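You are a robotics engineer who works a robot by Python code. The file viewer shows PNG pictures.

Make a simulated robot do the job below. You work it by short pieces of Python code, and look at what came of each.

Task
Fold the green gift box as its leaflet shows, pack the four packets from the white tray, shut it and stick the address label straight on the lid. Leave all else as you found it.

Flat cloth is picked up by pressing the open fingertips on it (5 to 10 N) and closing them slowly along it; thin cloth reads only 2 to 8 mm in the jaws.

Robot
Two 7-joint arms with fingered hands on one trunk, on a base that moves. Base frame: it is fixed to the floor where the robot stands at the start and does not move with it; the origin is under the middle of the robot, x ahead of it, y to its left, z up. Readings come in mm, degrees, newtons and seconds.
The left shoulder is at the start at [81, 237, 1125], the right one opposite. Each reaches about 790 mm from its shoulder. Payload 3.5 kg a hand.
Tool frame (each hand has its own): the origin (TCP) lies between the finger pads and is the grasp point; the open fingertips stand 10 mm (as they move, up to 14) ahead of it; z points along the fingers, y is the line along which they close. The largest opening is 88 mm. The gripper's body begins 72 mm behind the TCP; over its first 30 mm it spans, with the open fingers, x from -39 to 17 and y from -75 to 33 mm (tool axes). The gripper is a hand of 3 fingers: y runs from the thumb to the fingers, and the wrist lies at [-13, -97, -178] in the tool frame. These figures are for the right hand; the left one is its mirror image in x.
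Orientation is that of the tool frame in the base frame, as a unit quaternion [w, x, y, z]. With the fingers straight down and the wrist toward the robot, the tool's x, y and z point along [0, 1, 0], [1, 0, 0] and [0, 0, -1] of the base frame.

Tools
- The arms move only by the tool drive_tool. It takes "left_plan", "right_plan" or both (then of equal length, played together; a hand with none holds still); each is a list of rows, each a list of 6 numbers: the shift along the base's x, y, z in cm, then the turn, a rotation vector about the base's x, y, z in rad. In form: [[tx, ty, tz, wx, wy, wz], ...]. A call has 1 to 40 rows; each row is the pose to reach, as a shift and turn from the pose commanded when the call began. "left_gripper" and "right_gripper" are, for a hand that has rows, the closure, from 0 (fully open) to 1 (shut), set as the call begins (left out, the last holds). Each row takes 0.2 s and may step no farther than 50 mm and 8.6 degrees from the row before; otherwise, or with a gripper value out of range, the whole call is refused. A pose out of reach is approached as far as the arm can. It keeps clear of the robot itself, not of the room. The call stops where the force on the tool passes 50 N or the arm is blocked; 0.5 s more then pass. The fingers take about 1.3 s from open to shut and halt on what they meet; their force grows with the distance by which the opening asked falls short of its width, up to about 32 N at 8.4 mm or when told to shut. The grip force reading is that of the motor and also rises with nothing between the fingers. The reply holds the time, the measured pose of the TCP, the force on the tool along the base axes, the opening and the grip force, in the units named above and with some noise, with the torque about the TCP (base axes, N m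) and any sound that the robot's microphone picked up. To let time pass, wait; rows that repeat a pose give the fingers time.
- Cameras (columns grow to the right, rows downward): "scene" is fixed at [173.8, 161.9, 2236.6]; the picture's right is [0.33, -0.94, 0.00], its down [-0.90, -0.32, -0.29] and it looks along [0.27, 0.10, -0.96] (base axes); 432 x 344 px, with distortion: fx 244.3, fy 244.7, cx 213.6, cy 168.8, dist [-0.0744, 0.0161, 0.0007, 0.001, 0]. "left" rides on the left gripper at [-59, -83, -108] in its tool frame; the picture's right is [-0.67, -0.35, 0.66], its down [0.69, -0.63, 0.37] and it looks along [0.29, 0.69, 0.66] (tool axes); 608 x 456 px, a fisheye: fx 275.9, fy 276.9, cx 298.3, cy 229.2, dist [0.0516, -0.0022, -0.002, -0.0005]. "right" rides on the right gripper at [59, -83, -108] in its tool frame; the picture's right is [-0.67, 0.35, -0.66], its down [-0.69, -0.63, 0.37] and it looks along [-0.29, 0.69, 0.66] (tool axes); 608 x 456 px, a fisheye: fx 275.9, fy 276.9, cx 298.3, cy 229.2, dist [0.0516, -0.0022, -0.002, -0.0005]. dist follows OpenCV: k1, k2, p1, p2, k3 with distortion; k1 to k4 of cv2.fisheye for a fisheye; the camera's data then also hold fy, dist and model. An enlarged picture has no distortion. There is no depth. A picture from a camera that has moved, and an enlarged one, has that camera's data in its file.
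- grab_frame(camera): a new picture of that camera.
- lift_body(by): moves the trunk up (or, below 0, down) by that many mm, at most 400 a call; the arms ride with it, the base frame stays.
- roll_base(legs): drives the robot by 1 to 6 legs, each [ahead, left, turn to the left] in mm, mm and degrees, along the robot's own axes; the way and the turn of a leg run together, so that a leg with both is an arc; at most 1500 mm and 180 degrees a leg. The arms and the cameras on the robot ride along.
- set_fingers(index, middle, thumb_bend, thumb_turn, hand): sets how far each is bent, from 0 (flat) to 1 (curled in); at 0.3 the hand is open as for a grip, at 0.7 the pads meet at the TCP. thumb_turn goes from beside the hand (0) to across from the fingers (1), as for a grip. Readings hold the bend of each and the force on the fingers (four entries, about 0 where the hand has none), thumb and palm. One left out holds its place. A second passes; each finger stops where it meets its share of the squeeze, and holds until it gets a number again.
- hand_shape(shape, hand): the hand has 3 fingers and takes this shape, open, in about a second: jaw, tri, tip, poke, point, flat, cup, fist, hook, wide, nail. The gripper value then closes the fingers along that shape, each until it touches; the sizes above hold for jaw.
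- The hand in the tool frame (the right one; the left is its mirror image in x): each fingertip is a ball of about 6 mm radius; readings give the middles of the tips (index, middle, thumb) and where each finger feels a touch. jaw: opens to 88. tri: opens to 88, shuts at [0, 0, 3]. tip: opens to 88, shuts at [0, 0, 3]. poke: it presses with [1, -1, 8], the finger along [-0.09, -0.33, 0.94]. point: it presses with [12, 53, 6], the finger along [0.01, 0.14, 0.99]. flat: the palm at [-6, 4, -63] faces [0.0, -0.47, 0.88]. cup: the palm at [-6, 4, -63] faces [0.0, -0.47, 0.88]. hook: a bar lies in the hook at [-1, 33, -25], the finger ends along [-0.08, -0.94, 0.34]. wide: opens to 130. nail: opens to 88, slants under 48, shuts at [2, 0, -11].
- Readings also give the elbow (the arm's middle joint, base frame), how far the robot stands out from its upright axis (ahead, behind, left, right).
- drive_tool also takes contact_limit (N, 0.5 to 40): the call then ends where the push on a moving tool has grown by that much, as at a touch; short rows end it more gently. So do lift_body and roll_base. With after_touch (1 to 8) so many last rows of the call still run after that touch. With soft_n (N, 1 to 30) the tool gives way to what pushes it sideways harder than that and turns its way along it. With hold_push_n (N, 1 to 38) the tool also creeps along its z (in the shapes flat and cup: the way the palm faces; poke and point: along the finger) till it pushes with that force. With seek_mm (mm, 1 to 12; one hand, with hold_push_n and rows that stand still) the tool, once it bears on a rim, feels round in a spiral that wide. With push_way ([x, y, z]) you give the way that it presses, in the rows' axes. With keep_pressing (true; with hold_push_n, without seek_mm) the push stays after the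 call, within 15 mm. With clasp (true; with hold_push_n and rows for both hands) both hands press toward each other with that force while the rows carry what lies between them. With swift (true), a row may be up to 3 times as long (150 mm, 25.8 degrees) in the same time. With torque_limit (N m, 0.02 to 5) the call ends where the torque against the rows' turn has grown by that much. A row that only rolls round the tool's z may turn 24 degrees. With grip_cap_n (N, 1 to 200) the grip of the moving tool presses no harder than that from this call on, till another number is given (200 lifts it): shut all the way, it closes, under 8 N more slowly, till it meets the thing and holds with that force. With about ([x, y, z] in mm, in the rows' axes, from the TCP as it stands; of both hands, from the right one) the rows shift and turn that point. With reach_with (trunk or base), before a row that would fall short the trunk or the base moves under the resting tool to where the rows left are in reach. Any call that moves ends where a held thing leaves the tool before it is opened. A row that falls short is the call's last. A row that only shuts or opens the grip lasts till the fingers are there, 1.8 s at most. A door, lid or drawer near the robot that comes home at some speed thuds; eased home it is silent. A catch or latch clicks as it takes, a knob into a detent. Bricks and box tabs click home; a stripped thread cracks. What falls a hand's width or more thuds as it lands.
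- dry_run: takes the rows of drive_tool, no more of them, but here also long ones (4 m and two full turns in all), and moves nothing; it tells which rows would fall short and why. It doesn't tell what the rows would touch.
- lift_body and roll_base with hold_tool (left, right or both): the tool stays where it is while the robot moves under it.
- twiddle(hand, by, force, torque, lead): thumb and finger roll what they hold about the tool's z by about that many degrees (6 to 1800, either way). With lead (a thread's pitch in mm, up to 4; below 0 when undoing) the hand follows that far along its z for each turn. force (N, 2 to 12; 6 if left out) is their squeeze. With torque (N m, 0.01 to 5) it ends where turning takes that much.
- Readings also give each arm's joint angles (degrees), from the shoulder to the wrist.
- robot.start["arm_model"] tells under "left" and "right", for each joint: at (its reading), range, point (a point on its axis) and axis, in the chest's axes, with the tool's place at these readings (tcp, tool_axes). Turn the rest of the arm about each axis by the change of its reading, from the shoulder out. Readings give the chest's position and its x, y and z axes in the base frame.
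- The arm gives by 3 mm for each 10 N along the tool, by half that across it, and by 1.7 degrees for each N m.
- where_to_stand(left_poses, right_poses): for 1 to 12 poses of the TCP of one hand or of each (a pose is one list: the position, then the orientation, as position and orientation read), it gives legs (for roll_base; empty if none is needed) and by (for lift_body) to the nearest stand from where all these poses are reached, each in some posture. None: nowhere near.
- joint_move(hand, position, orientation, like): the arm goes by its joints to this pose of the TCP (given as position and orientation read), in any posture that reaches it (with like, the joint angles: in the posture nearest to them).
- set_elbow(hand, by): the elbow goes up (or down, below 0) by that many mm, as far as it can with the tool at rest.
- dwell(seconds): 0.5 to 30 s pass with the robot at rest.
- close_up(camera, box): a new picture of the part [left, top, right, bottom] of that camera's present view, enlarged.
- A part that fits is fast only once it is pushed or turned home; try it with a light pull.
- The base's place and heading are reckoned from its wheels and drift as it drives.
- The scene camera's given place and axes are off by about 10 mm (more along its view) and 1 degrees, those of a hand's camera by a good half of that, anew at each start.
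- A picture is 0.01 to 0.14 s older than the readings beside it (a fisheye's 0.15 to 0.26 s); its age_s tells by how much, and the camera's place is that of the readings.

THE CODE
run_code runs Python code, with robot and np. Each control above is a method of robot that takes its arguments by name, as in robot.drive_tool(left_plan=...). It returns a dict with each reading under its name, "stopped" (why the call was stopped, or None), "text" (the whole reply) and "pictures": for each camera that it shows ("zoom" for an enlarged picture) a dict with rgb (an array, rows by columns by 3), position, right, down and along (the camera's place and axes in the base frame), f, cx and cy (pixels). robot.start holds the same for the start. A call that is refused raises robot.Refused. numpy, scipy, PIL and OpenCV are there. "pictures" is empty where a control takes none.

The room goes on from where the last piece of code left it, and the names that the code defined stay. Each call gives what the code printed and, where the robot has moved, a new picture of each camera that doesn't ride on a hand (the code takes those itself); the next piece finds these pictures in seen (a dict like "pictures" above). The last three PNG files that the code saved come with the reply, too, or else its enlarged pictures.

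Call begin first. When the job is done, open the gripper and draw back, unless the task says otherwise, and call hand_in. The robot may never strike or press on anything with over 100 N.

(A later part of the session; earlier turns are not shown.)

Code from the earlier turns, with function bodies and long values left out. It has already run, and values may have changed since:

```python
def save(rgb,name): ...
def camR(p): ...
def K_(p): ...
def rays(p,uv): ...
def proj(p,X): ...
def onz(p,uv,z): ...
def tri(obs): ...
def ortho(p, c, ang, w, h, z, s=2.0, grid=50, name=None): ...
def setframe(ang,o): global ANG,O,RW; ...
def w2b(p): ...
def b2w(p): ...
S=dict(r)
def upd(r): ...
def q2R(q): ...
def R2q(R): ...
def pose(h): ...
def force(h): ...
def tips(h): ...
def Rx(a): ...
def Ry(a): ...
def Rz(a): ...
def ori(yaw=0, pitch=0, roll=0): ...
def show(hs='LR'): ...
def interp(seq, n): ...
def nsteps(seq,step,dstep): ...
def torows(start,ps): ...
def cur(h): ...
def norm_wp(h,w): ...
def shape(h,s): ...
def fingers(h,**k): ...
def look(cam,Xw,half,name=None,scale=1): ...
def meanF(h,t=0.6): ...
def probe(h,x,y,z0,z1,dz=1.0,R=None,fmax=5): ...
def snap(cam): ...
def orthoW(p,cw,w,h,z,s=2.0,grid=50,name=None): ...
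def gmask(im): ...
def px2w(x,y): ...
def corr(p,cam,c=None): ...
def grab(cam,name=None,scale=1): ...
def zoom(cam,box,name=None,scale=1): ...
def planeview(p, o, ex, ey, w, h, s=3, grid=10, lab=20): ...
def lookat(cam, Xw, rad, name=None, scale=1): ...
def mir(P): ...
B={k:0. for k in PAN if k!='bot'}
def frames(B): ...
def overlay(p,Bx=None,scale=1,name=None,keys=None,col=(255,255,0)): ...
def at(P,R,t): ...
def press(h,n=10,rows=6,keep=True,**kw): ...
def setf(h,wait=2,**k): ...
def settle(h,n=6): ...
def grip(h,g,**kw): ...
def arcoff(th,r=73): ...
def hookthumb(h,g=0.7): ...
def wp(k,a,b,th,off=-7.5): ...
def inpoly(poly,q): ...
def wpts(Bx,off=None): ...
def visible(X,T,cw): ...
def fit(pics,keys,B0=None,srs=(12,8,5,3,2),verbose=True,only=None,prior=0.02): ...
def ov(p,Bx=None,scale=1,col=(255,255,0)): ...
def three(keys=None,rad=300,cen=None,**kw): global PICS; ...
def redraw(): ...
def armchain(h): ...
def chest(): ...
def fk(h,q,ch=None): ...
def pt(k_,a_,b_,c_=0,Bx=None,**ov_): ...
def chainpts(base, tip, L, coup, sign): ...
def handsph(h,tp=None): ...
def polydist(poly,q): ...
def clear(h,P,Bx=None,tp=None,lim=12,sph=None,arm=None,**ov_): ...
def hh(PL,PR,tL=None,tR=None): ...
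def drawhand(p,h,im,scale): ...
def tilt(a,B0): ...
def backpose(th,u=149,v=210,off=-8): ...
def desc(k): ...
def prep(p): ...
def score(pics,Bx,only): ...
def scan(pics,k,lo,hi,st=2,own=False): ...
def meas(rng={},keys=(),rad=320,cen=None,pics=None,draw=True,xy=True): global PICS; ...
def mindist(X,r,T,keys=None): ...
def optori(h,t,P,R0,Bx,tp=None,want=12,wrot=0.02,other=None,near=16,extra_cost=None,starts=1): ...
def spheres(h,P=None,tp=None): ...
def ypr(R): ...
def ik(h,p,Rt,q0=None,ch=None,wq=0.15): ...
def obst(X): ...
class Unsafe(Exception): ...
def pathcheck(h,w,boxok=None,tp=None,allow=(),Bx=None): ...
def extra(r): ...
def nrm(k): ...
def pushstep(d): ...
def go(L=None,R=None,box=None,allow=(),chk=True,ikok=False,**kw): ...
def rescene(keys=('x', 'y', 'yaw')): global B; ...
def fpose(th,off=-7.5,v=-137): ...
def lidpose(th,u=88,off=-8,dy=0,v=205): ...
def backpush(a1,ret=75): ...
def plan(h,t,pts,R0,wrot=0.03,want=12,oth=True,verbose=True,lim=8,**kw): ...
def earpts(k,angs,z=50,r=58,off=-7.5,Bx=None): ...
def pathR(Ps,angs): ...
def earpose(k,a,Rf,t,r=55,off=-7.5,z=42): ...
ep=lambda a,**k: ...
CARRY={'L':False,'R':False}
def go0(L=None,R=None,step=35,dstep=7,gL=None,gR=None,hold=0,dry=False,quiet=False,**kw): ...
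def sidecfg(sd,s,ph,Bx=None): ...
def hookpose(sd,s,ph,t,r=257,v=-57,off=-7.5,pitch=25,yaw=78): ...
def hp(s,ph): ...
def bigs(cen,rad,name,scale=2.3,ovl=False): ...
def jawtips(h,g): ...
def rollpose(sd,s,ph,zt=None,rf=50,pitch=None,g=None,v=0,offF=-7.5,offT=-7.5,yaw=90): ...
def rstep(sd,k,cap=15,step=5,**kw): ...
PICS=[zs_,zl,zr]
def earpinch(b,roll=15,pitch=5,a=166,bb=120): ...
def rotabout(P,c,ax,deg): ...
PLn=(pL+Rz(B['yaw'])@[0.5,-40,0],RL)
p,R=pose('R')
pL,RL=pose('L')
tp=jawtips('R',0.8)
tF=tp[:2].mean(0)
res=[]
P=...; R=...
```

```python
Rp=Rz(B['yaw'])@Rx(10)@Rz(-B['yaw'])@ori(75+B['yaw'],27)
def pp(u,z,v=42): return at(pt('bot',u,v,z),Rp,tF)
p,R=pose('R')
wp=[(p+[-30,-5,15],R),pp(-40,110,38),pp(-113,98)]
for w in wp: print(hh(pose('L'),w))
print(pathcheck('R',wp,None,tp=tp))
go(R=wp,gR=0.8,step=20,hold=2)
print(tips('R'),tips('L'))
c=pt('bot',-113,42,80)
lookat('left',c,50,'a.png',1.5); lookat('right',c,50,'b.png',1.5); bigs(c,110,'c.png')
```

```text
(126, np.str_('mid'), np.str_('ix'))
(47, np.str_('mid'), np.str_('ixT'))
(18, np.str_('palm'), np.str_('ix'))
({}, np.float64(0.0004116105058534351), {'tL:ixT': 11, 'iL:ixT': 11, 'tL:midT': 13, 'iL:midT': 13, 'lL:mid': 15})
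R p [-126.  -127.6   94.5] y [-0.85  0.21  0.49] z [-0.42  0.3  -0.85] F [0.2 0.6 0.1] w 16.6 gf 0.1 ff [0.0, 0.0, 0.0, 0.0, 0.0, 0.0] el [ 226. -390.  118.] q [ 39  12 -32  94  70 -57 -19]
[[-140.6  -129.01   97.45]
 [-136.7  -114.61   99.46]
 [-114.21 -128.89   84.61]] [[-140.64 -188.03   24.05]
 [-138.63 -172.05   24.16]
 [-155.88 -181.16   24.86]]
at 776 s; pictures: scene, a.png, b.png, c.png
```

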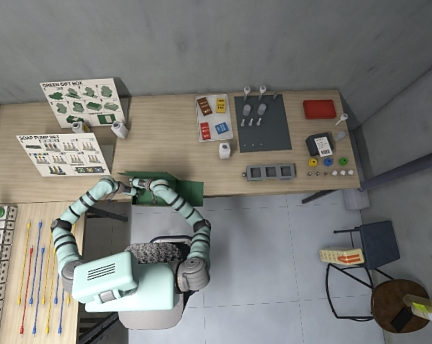

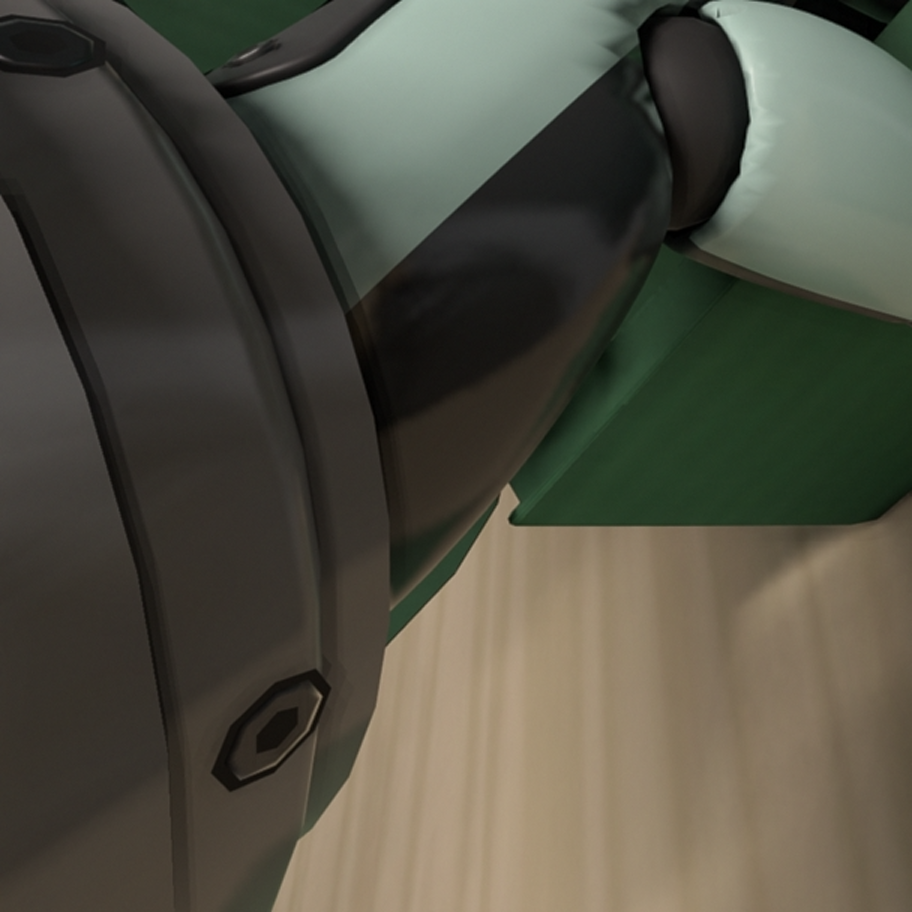

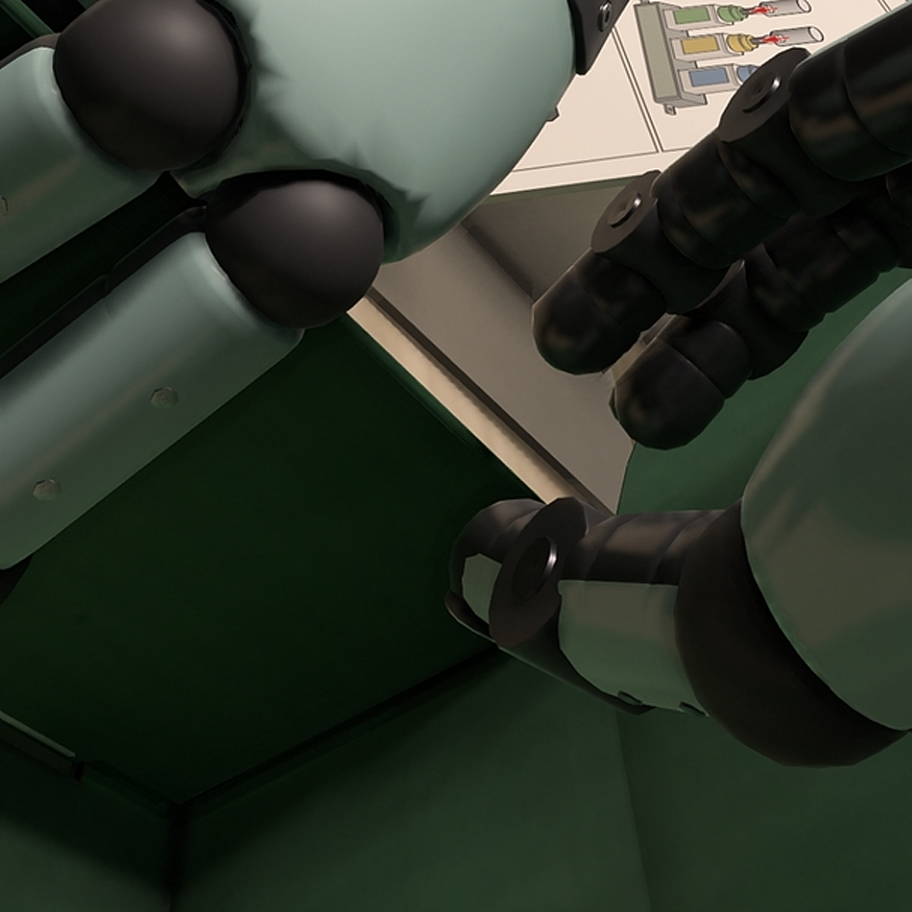

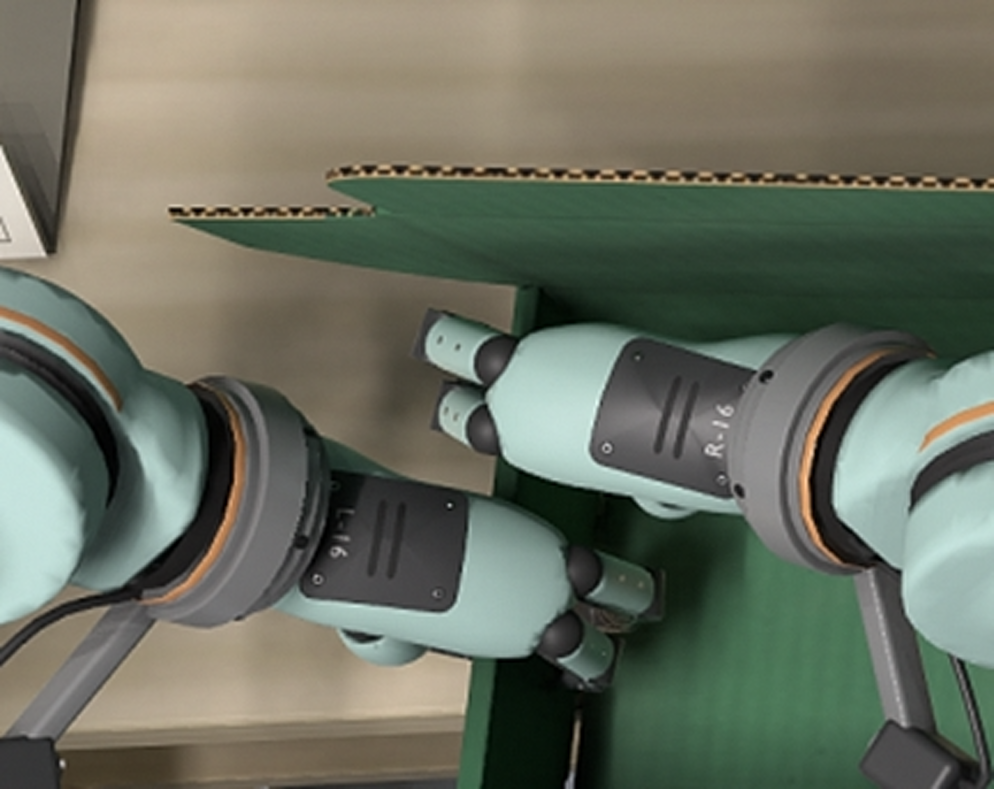

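```python
go(L=(None,None),gL=0.9,hold=4,box=True,grip_cap_n=5)
go(L=(None,None),gL=1.0,hold=4,box=True,grip_cap_n=4)
p,R=pose('R'); p=p+[-2,0,0]
go(R=(p+[0,0,-22],R),box=True,step=3,contact_limit=4)
p,R=pose('R'); print(tips('R'))
for dz in (2,4,6,8,10):
    r=go(R=(p+[0,0,-dz],R),box=True,step=2,hold=3,quiet=True); print(dz,force('R').round(1),S['right_finger forces'],tips('R')[:2].round(1).tolist(),force('L').round(1),S['left_finger forces'])
    if force('R')[2]>20 or 'click' in r['text']: break
lookat('left',pt('sL',-191,-74,0),30,'a.png',1.5); lookat('right',pt('bot',-111,40,10),50,'b.png',1.5)
```

```text
L p [-148.5 -181.3   27.1] y [ 1.   -0.09 -0.02] z [-0.02 -0.   -1.  ] F [-0.5  0.   0.7] w 11.0 gf 4.3 ff [1.3, 1.1, 0.0, 0.1, 2.4, 0.1] el [-445. -362.  213.] q [ 48  46 -49  96 111 -79 -27]
L p [-148.3 -181.3   27.1] y [ 1.   -0.09 -0.02] z [-0.02 -0.   -1.  ] F [ 0.7 -0.2  0.8] w 10.1 gf 4.3 ff [1.6, 1.2, 0.2, 0.0, 2.5, 0.1] el [-445. -362.  213.] q [ 48  46 -49  96 111 -79 -27]
  > stopped in row 8 (right hand): the force on the tool changed by as much as was asked; the commanded pose now lies on the row's line, as far along as the tool got
R p [-126.9 -127.1   79.7] y [-0.85  0.21  0.49] z [-0.42  0.3  -0.85] F [-0.3  0.7  0.7] w 17.1 gf 0.1 ff [1.2, 0.2, 0.0, 0.0, 0.1, 0.0] el [ 226. -393.  114.] q [ 38  12 -33  92  70 -55 -22]
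STOPPED stopped in row 8 (right hand): the force on the tool changed by as much as was asked; the commanded pose now lies on the row's line, as far along as the tool got
[[-143.32 -128.25   82.84]
 [-137.59 -114.14   84.66]
 [-115.09 -128.41   69.81]]
2 [-1.2  0.8  5.2] [3.5, 1.1, 0.1, 0.1, 0.1, 0.1] [[-143.3, -127.8, 82.7], [-138.4, -114.3, 86.6]] [-0.3  0.  -0.1] [1.4, 1.4, 0.0, 0.1, 2.7, 0.0]
4 [-1.9  1.3  8.3] [3.5, 4.3, 0.0, 0.0, 0.0, 0.0] [[-143.1, -127.5, 84.0], [-138.8, -114.7, 84.3]] [ 0.3  1.1 -0.1] [1.2, 1.3, 0.1, 0.0, 2.9, 0.0]
6 [-1.7 -0.1  9.6] [3.5, 6.4, 0.1, 0.0, 0.0, 0.0] [[-143.1, -127.7, 83.8], [-138.8, -114.8, 84.1]] [0.1 0.1 0. ] [1.5, 1.3, 0.0, 0.0, 2.6, 0.0]
8 [-4.  -0.9 13.6] [6.4, 6.5, 0.0, 0.0, 0.0, 0.0] [[-142.8, -128.7, 80.5], [-138.4, -114.5, 84.6]] [ 0.7  0.7 -0.1] [1.5, 1.4, 0.0, 0.0, 2.6, 0.1]
  > heard: click, click
10 [-2.1  1.6 29.3] [5.4, 24.1, 0.0, 0.1, 0.0, 0.1] [[-142.2, -128.2, 80.8], [-138.7, -115.7, 84.3]] [0.1 2.2 0.2] [1.2, 1.1, 0.0, 0.1, 2.8, 0.0]
at 788 s; pictures: scene, a.png, b.png
```

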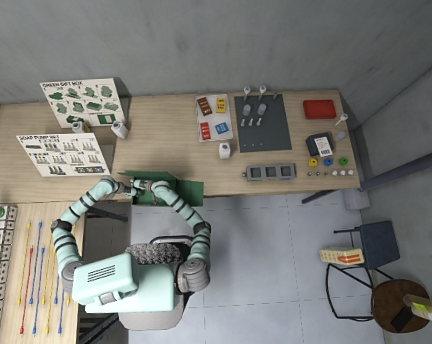

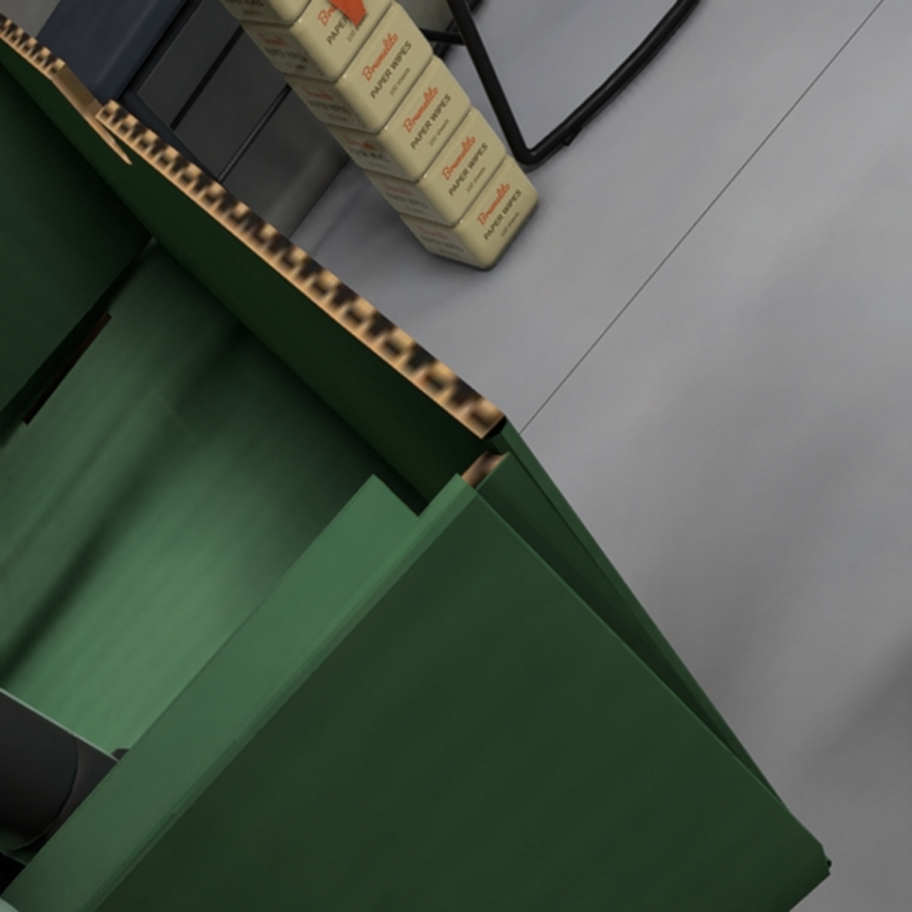

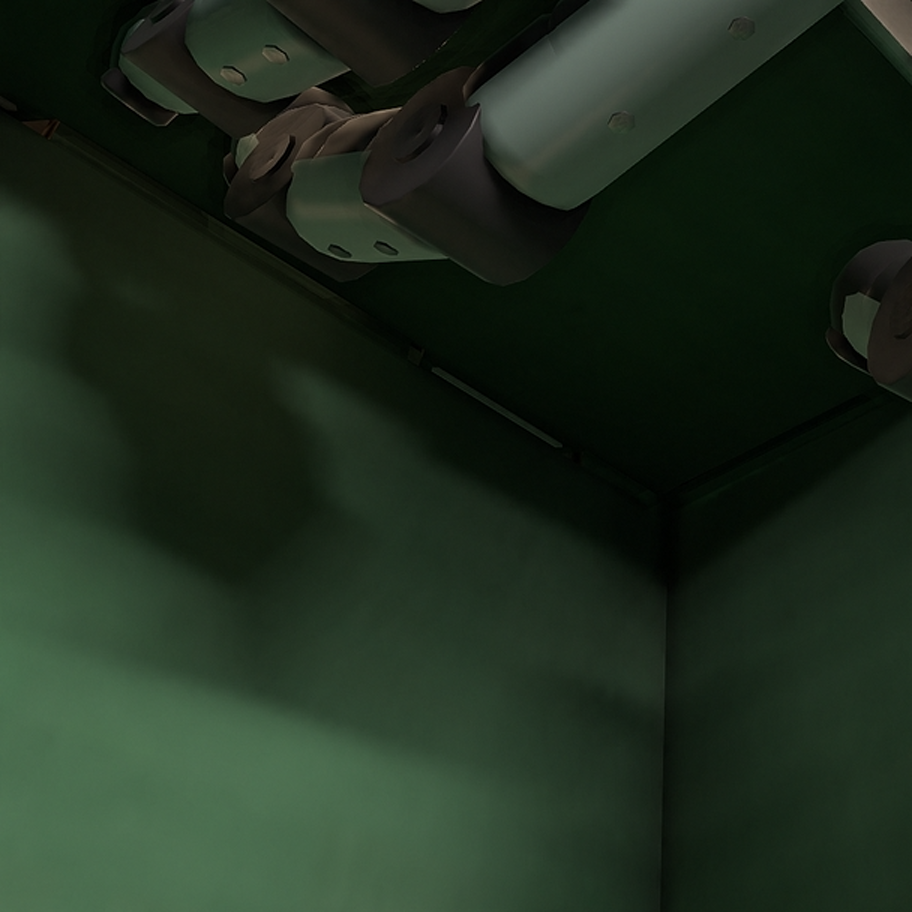

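```python
p,R=pose('R')
go(R=(p+[0,0,18],R),box=True,step=4,hold=1)
go(L=(None,None),gL=0.7,hold=5,box=True,grip_cap_n=10)
lookat('left',pt('sL',-191,-74,0),30,'a.png',1.5); lookat('right',pt('bot',-111,40,10),50,'b.png',1.5)
B.update(sL=90,tL=80,iL=100)
go(R=[pp(-40,115,38),(pt('bot',40,0,120),ori(80+B['yaw'],10,0))],step=20,hold=1)
meas({},['b','f','lid','sL','eFR','eBR'],draw=False)
bigs(pt('bot',0,0,40),220,'c.png')
```

```text
R p [-126.9 -126.3   82.1] y [-0.85  0.22  0.48] z [-0.41  0.3  -0.86] F [-0.4  0.4 -0.6] w 16.5 gf 0.1 ff [0.1, 0.1, 0.0, 0.1, 0.0, 0.0] el [ 225. -390.  116.] q [ 39  12 -33  92  69 -56 -20]
L p [-149.6 -181.    26.8] y [ 1.   -0.09 -0.02] z [-0.02 -0.   -1.  ] F [-0.1  0.2 -0.5] w 23.2 gf 0.0 ff [0.0, 0.0, 0.1, 0.1, 0.0, 0.0] el [-446. -365.  211.] q [ 48  46 -49  96 111 -79 -27]
R p [   9.5 -173.5  119.7] y [-0.95  0.24  0.18] z [-0.17  0.04 -0.98] F [-0.6  0.   0.2] w 16.2 gf 0.1 ff [0.1, 0.0, 0.1, 0.0, 0.0, 0.0] el [ 344. -368.  183.] q [ 45  38 -34 108  98 -81   2]
{'x': -31.4, 'y': -169.9, 'yaw': -4.4, 'b': 89.5, 'f': 85.5, 'lid': 7.8, 'sL': 90.4, 'eFR': 91.5, 'eBR': 89.0} n 1257 med 0.63
at 794 s; pictures: scene, a.png, b.png, c.png
```

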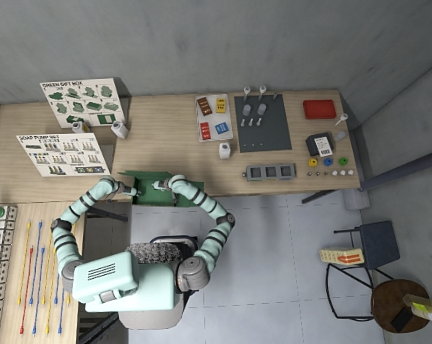

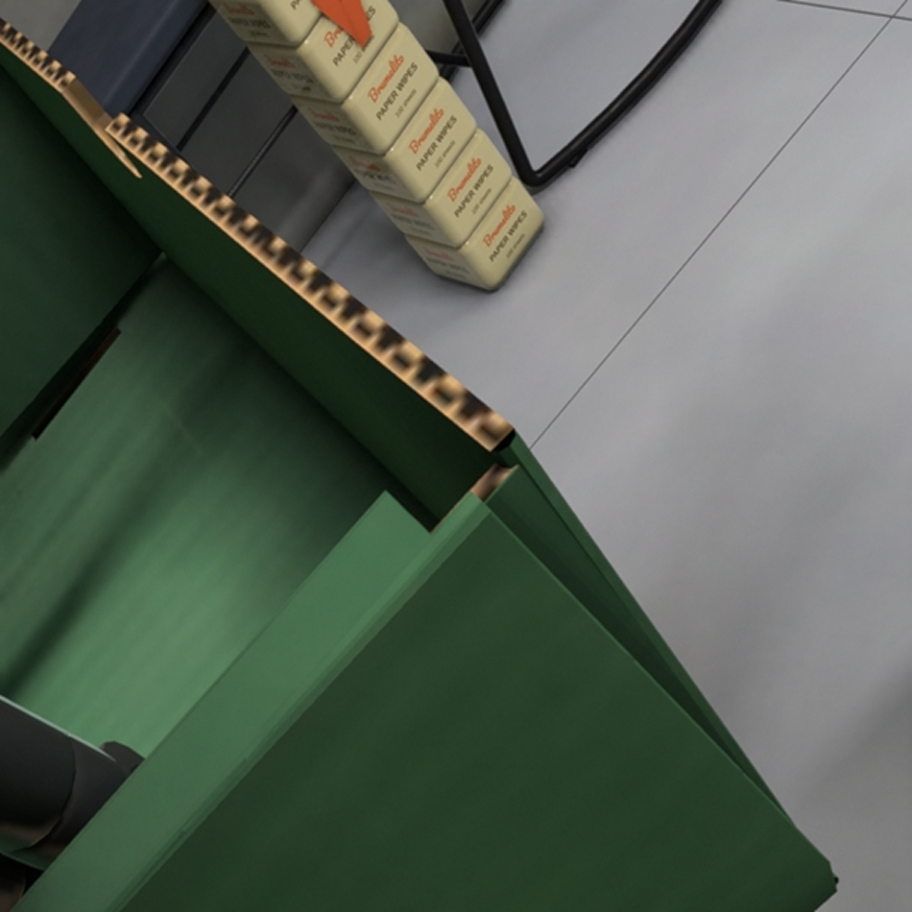

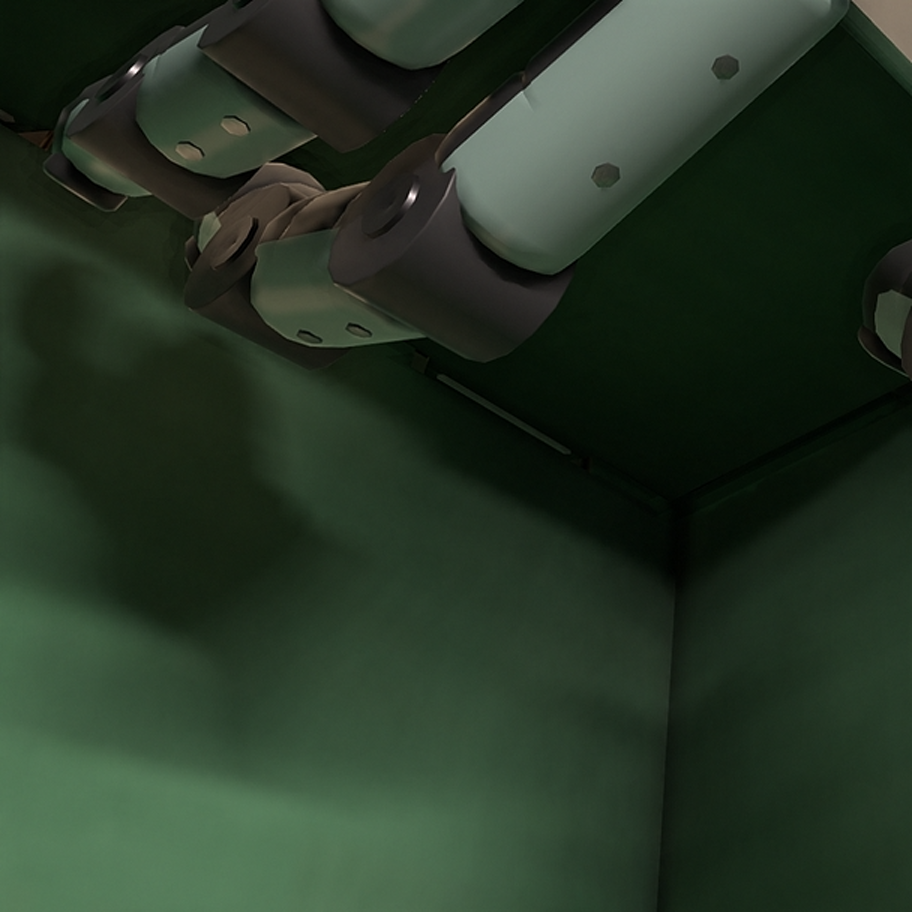

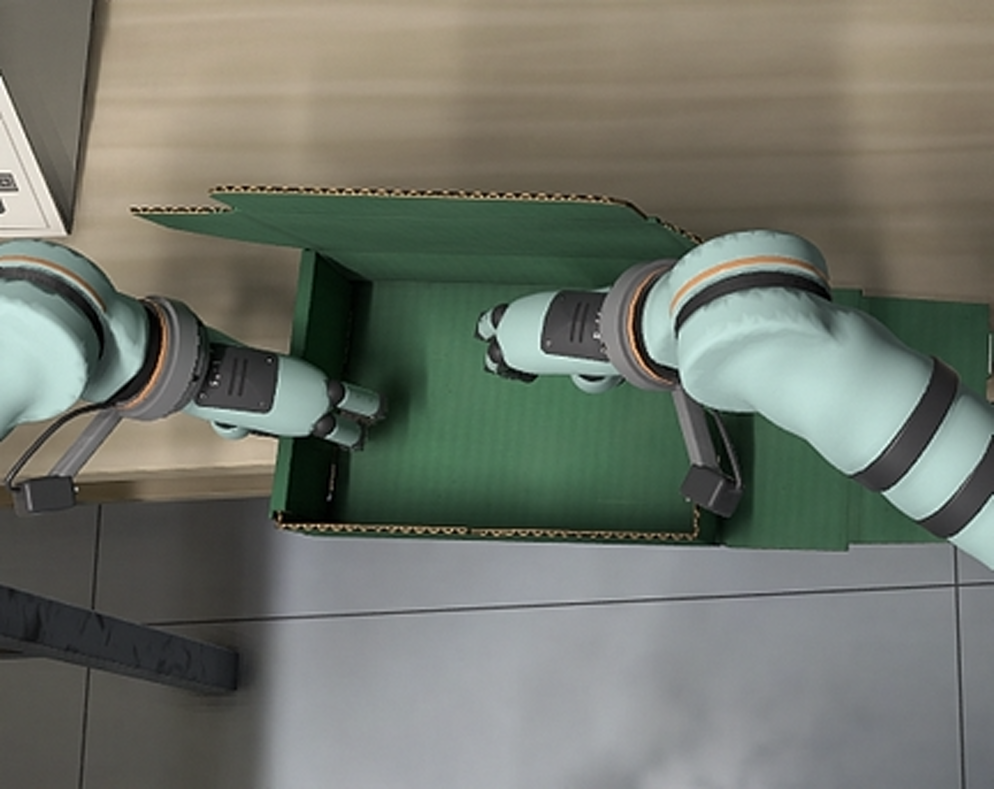

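```python
import linecache
ks=[k for k in linecache.cache if k.startswith('<')]
print(len(ks),ks[-5:])
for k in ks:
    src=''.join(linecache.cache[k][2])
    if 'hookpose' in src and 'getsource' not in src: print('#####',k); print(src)
```

```text
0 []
at 794 s; pictures: none, as the robot has not moved
```

```python
go(L=(None,None),gL=1.0,hold=5,box=True,grip_cap_n=25)
go(R=(None,None),gR=1.0,hold=4,grip_cap_n=10)
tS=np.array([0,2,5.])
pts=[(pt('lid',70,255,o,lid=l),{**B,'lid':l}) for l,o in((8,30),(8,7),(-2,7),(-12,7),(-18,7))]
PL=plan('R',tS,pts,ori(25,50),lim=14)
print(pathcheck('R',[PL[0]]))
```

```text
L p [-147.3 -180.8   27.2] y [ 1.   -0.09 -0.02] z [-0.02 -0.   -1.  ] F [-0.1  0.1 -0.6] w 3.2 gf 25.4 ff [14.7, 9.4, 0.0, 0.1, 24.2, 0.1] el [-446. -365.  211.] q [ 48  46 -49  96 111 -79 -27]
R p [   9.4 -173.5  119.7] y [-0.95  0.24  0.18] z [-0.17  0.04 -0.98] F [ 0.4 -0.2  0.4] w 0.0 gf 10.6 ff [0.1, 0.0, 0.0, 0.1, 0.0, 0.1] el [ 344. -368.  183.] q [ 45  38 -34 108  98 -81   2]
0 [25. 50.  0.] 0 [  7.   0. -12. 129.  30. -53.   3.] 0 {}
1 [10. 64. -4.] 16 [  1. -13. -14. 121.   6. -22. -12.] 0 {'lid:midT': -1, 'lid:mid': 2, 'lid:ixT': 3, 'lid:thT': 5, 'lid:ix': 7, 'tuck:mid': 13}
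2 [ 6. 64. -4.] 1 [  3. -18. -12. 117.   1. -19. -15.] 0 {'lid:midT': 0, 'lid:ixT': 3, 'lid:thT': 4, 'lid:mid': 5, 'lid:ix': 9}
3 [ 5. 64. -5.] 0 [  6. -19.  -9. 114.  -0. -18. -15.] 0 {'lid:midT': 0, 'lid:ixT': 2, 'lid:thT': 4, 'lid:mid': 8, 'lid:ix': 11}
4 [ 5. 64. -5.] 0 [  8. -20.  -8. 111.  -1. -17. -15.] 0 {'lid:midT': 0, 'lid:ixT': 2, 'lid:thT': 3, 'lid:mid': 9, 'lid:ix': 12}
({}, np.float64(0.0009315420047829599), {})
at 798 s; pictures: scene
```

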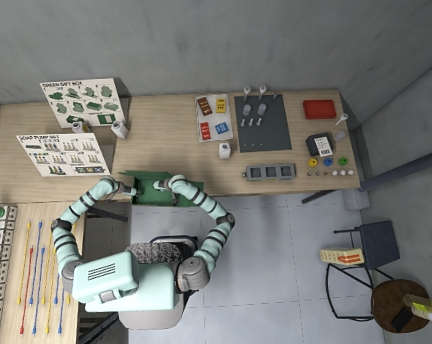

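```python
Rl=ori(28,72); q=None
PL=[at(P,Rl,tS) for P,_ in pts]
for P,(_,Bx) in zip(PL,pts):
    q,e,er,J=ik('R',*P,q); print(q.round(),round(e),J[3].round(),clear('R',P,Bx,arm=J,lim=14))
p,R=pose('R')
go(R=[(p+[10,-25,45],R),PL[0]],step=25,hold=1)
for P in PL[1:4]:
    go(R=P,box=['lid'],step=6,hold=3,quiet=True); print(force('R').round(1),S['right_finger forces'],force('L').round(1))
B['lid']=-11
meas({'lid':(-25,10),'b':(80,92)},['f','lR','lL'],rad=300)
```

```text
[  3.  12. -18. 119.  58.  -6. -42.] 0 [ 255. -569.   53.] {}
[  7.  12. -17. 115.  59.  -6. -41.] 0 [ 256. -547.   55.] {'lid:midT': -4, 'lid:mid': -1, 'lid:thT': 4, 'lid:ixT': 5, 'lid:ix': 9, 'lR:mid': 13, 'tuck:mid': 14}
[ 11.  13. -17. 112.  60.  -6. -40.] 0 [ 258. -529.   59.] {'lid:midT': -4, 'lid:mid': 2, 'lid:thT': 3, 'lid:ixT': 5, 'lid:ix': 11}
[ 14.  15. -18. 108.  60.  -3. -40.] 0 [ 267. -510.   65.] {'lid:midT': -4, 'lid:thT': 2, 'lid:mid': 4, 'lid:ixT': 5, 'lid:ix': 13}
[ 16.  17. -19. 106.  61.  -1. -40.] 0 [ 274. -498.   70.] {'lid:midT': -3, 'lid:thT': 2, 'lid:ixT': 5, 'lid:mid': 5, 'lid:th': 14}
R p [  43.8 -145.9  173.5] y [-0.15  0.27  0.95] z [-0.45  0.84 -0.3 ] F [-0.4  0.4  0.7] w 0.0 gf 10.3 ff [0.0, 0.0, 0.0, 0.0, 0.1, 0.0] el [ 266. -568.   57.] q [  4  14 -19 119  49  -4 -32]
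[ 0.6  0.5 -0.3] [0.0, 0.1, 0.1, 0.1, 0.0, 0.1] [-0.5 -0.1  1.1]
Traceback (most recent call last):
  File "code114", line 8, in <module>
    go(R=P,box=['lid'],step=6,hold=3,quiet=True); print(force('R').round(1),S['right_finger forces'],force('L').round(1))
    ~~^^^^^^^^^^^^^^^^^^^^^^^^^^^^^^^^^^^^^^^^^^
  File "code60", line 8, in go
    if bad: raise Unsafe(f'{h} {bad}')
            ^^^^^^^^^^^^^^^^^^^^^^^^^^
Unsafe: R {'tuck:mid': 1}
at 803 s; pictures: scene
```

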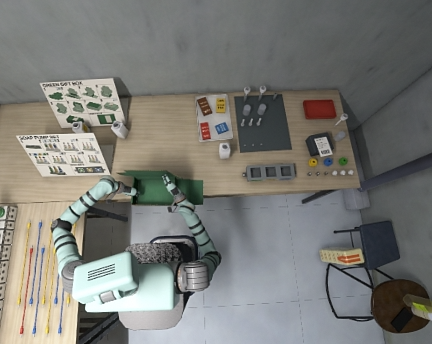

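```python
for P,l in zip(PL[2:4],(-2,-12)):
    go(R=P,box=['lid','tuck','lR'],step=6,hold=3,quiet=True); B['lid']=l; print(force('R').round(1),S['right_finger forces'],force('L').round(1))
meas({'lid':(-25,10),'b':(80,92)},['f','lR','lL'],rad=300)
```

```text
[-0.1 -0.6 -0.5] [0.1, 0.0, 0.0, 0.0, 0.1, 0.1] [0.8 0.5 0.3]
[-0.  -1.6 -0.3] [0.0, 0.0, 0.0, 0.0, 0.1, 0.0] [1.  0.8 0.4]
 scan lid 1.0 18.7 med 10.6
 scan b 90.0 36.9 med 28.2
{'x': -29.6, 'y': -168.1, 'yaw': -4.3, 'lid': -4.2, 'b': 94.1, 'f': 83.7, 'lR': 19.1, 'lL': 3.2} n 546 med 0.99
at 806 s; pictures: scene, a.png, b.png, c.png
```

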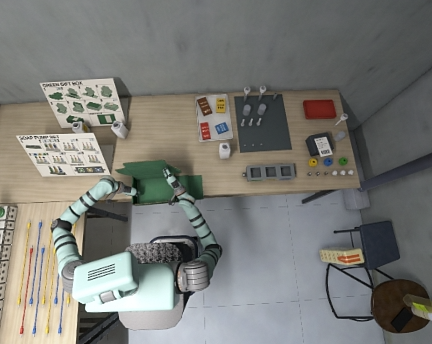

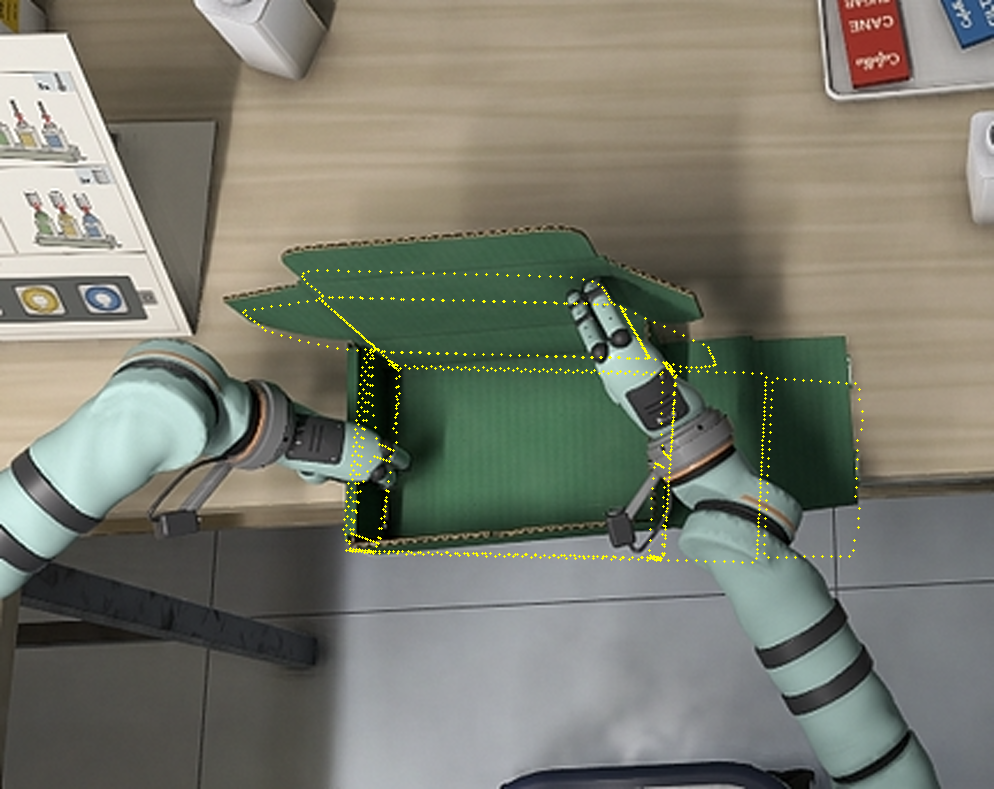

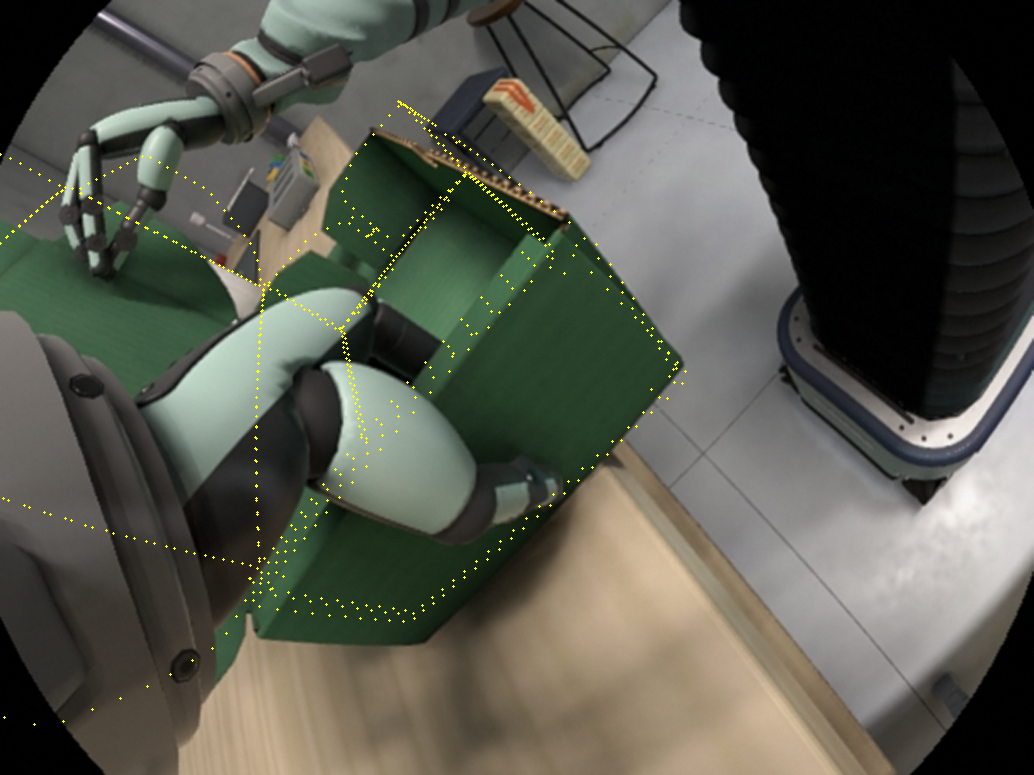

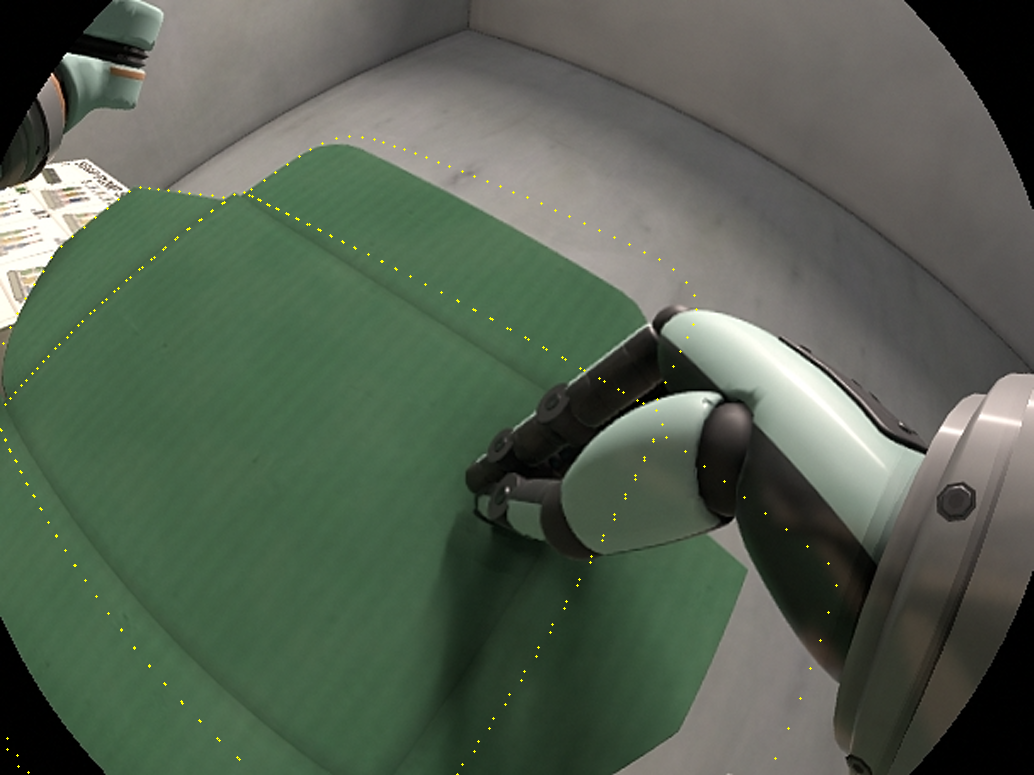

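```python
go(R=(PL[0][0]+[10,-10,0],PL[0][1]),box=['lid','tuck','lR'],step=15,hold=1)
B.update(b=88,lid=3,lR=23,lL=0,yaw=2,y=-156,x=-32,f=86)
meas({'yaw':(-2,6,0.5),'y':(-166,-148,1),'lid':(-15,12),'b':(80,92)},['f','lR','lL'],rad=300)
meas({'lid':(-15,12),'b':(80,92)},['f','lR','lL'],pics=PICS)
```

```text
R p [  53.3 -158.2  173.8] y [-0.15  0.27  0.95] z [-0.45  0.84 -0.31] F [-0.1 -0.1 -0.8] w 0.0 gf 10.2 ff [0.1, 0.0, 0.0, 0.0, 0.1, 0.1] el [ 277. -579.   57.] q [  2  17 -19 121  48  -3 -30]
 scan yaw 0.0 165.2 med 146.4
 scan y -157.0 165.2 med 146.1
 scan lid 5.0 39.2 med 10.8
 scan b 88.0 71.2 med 48.4
{'x': -33.9, 'y': -157.2, 'yaw': 0.2, 'lid': 6.0, 'b': 86.9, 'f': 86.4, 'lR': 22.0, 'lL': 2.4} n 1037 med 0.74
 scan lid 7.0 53.8 med 8.5
 scan b 86.0 71.6 med 45.2
{'x': -34.3, 'y': -159.3, 'yaw': 0.9, 'lid': 6.6, 'b': 86.0, 'f': 88.6, 'lR': 24.0, 'lL': -0.8} n 1001 med 0.69
at 808 s; pictures: scene, a.png, b.png, c.png
```

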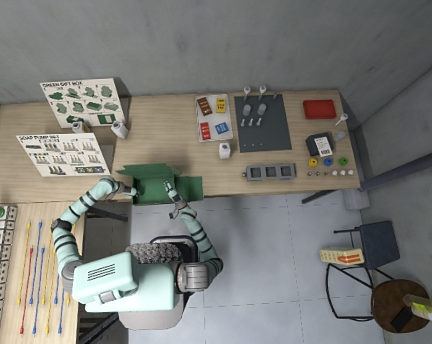

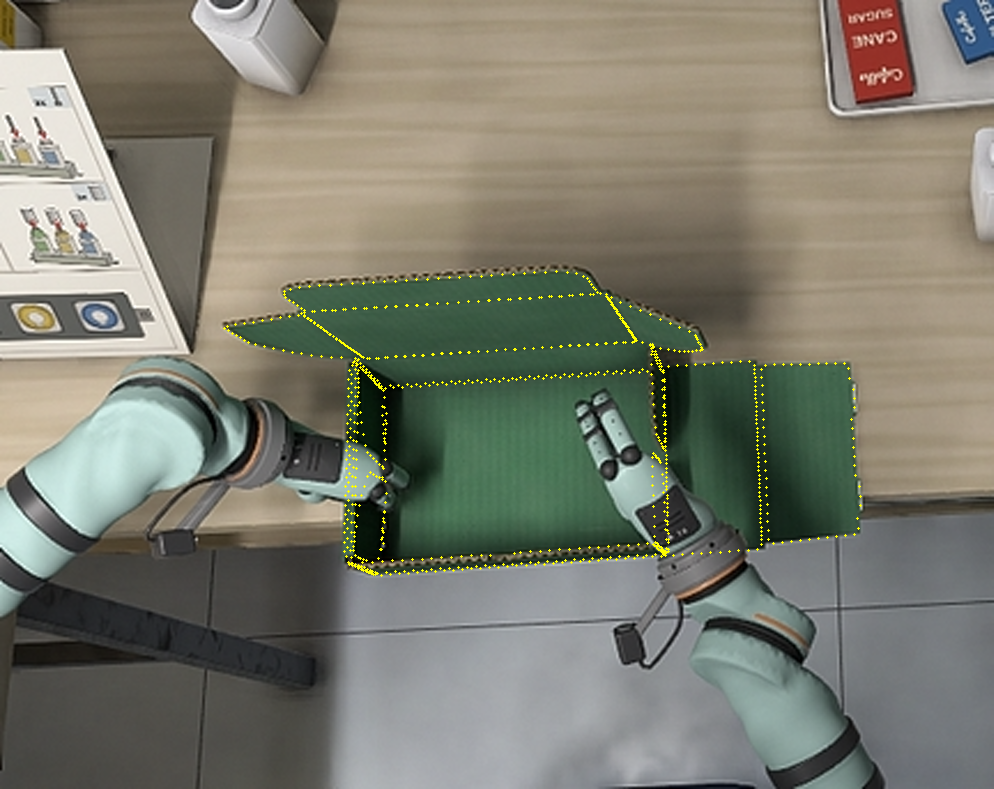

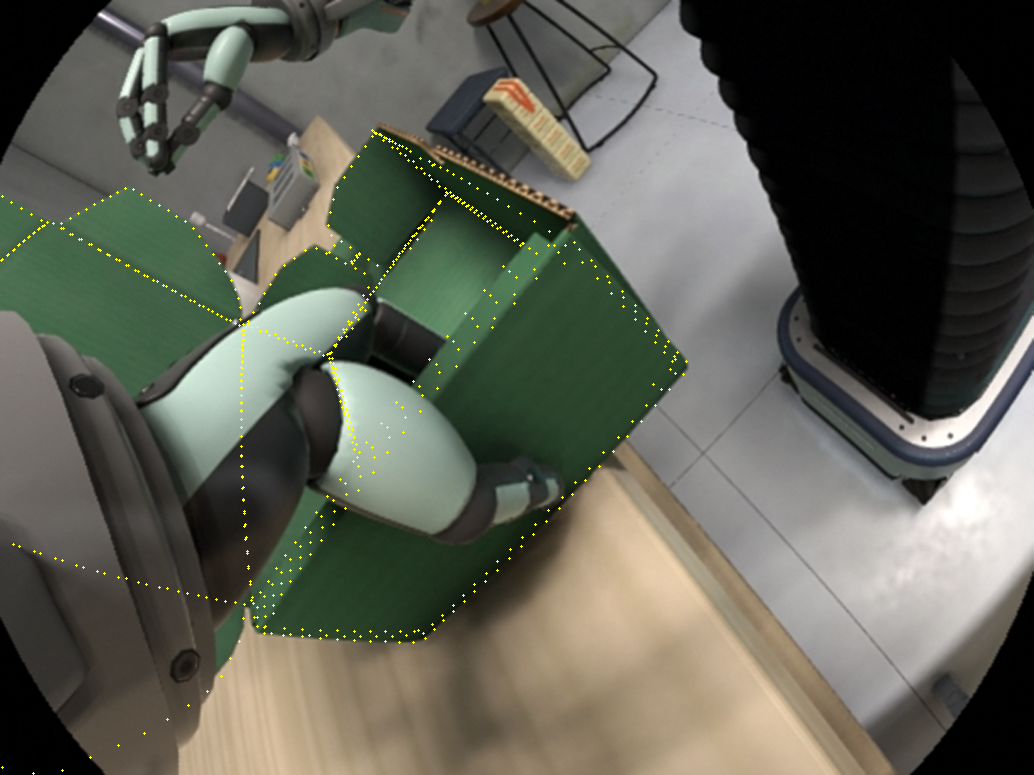

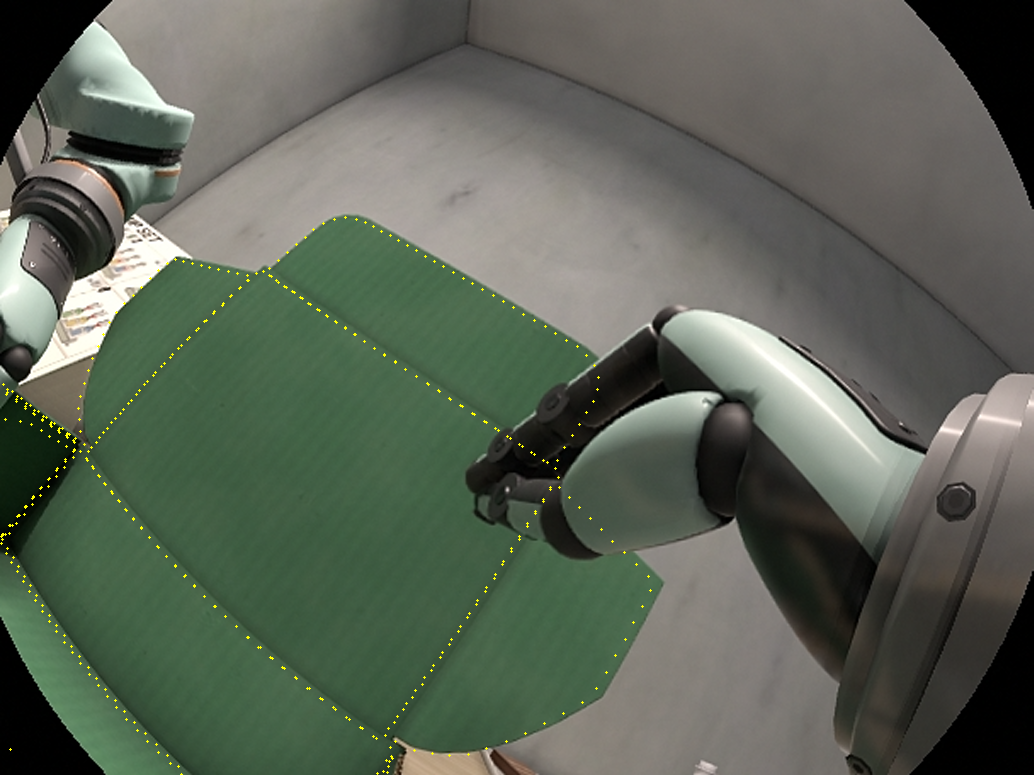

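```python
pL,RL=pose('L'); CARRY['L']=True
go(L=(pL,Rz(-4)@RL),box=True,dstep=1.5,hold=3); CARRY['L']=False
go(L=(None,None),gL=0.6,hold=5,box=True,quiet=True)
B.update(yaw=-3,y=-166,x=-32)
meas({'yaw':(-6,2,0.5),'y':(-174,-156,1),'lid':(-5,12)},['b','f','lR','lL'],rad=300,draw=False)
pL,RL=pose('L')
Rh=ori(-80+B['yaw'],0); PLh=(pt('bot',-45,12,10),Rh)
go(L=[(pL+[0,0,75],RL),(PLh[0]+[0,0,95],Rh)],box=['sL','tL','iL','eFL','eBL'],step=20,quiet=True)
go(L=(PLh[0]+[0,0,5],Rh),step=20,quiet=True,box=['bot']); press('L',20,8)
print(clear('L',pose('L'),lim=25))
```

```text
L p [-146.8 -181.2   26.3] y [ 0.99 -0.15 -0.02] z [-0.02 -0.   -1.  ] F [-0.5  1.1  0.6] w 3.6 gf 24.9 ff [16.3, 7.9, 0.0, 0.1, 24.8, 0.0] el [-443. -357.  215.] q [ 49  45 -49  94 114 -81 -30]
 scan yaw -1.5 201.5 med 157.7
 scan y -166.0 201.5 med 155.4
 scan lid 7.0 47.2 med 17.1
{'x': -31.7, 'y': -165.1, 'yaw': -1.7, 'lid': 6.2, 'b': 86.2, 'f': 89.1, 'lR': 22.5, 'lL': -1.1} n 973 med 0.71
L p [ -74.5 -154.1   12.3] y [ 0.99  0.14 -0.  ] z [-0.  0. -1.] F [-3.7 -0.1 18.1] w 36.0 gf 0.0 ff [4.3, 1.7, 0.1, 0.0, 11.6, 0.0] el [-395. -335.  204.] q [ 53  36 -54  89  96 -68 -13]
{'bot:ixT': 0, 'bot:midT': 0, 'bot:thT': 1, 'table:ixT': 3, 'table:midT': 3, 'table:thT': 4, 'bot:mid': 10, 'bot:ix': 11, 'table:mid': 13, 'table:ix': 14, 'bot:th': 16, 'table:th': 19}
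at 817 s; pictures: scene, 1145_zoom.png
```

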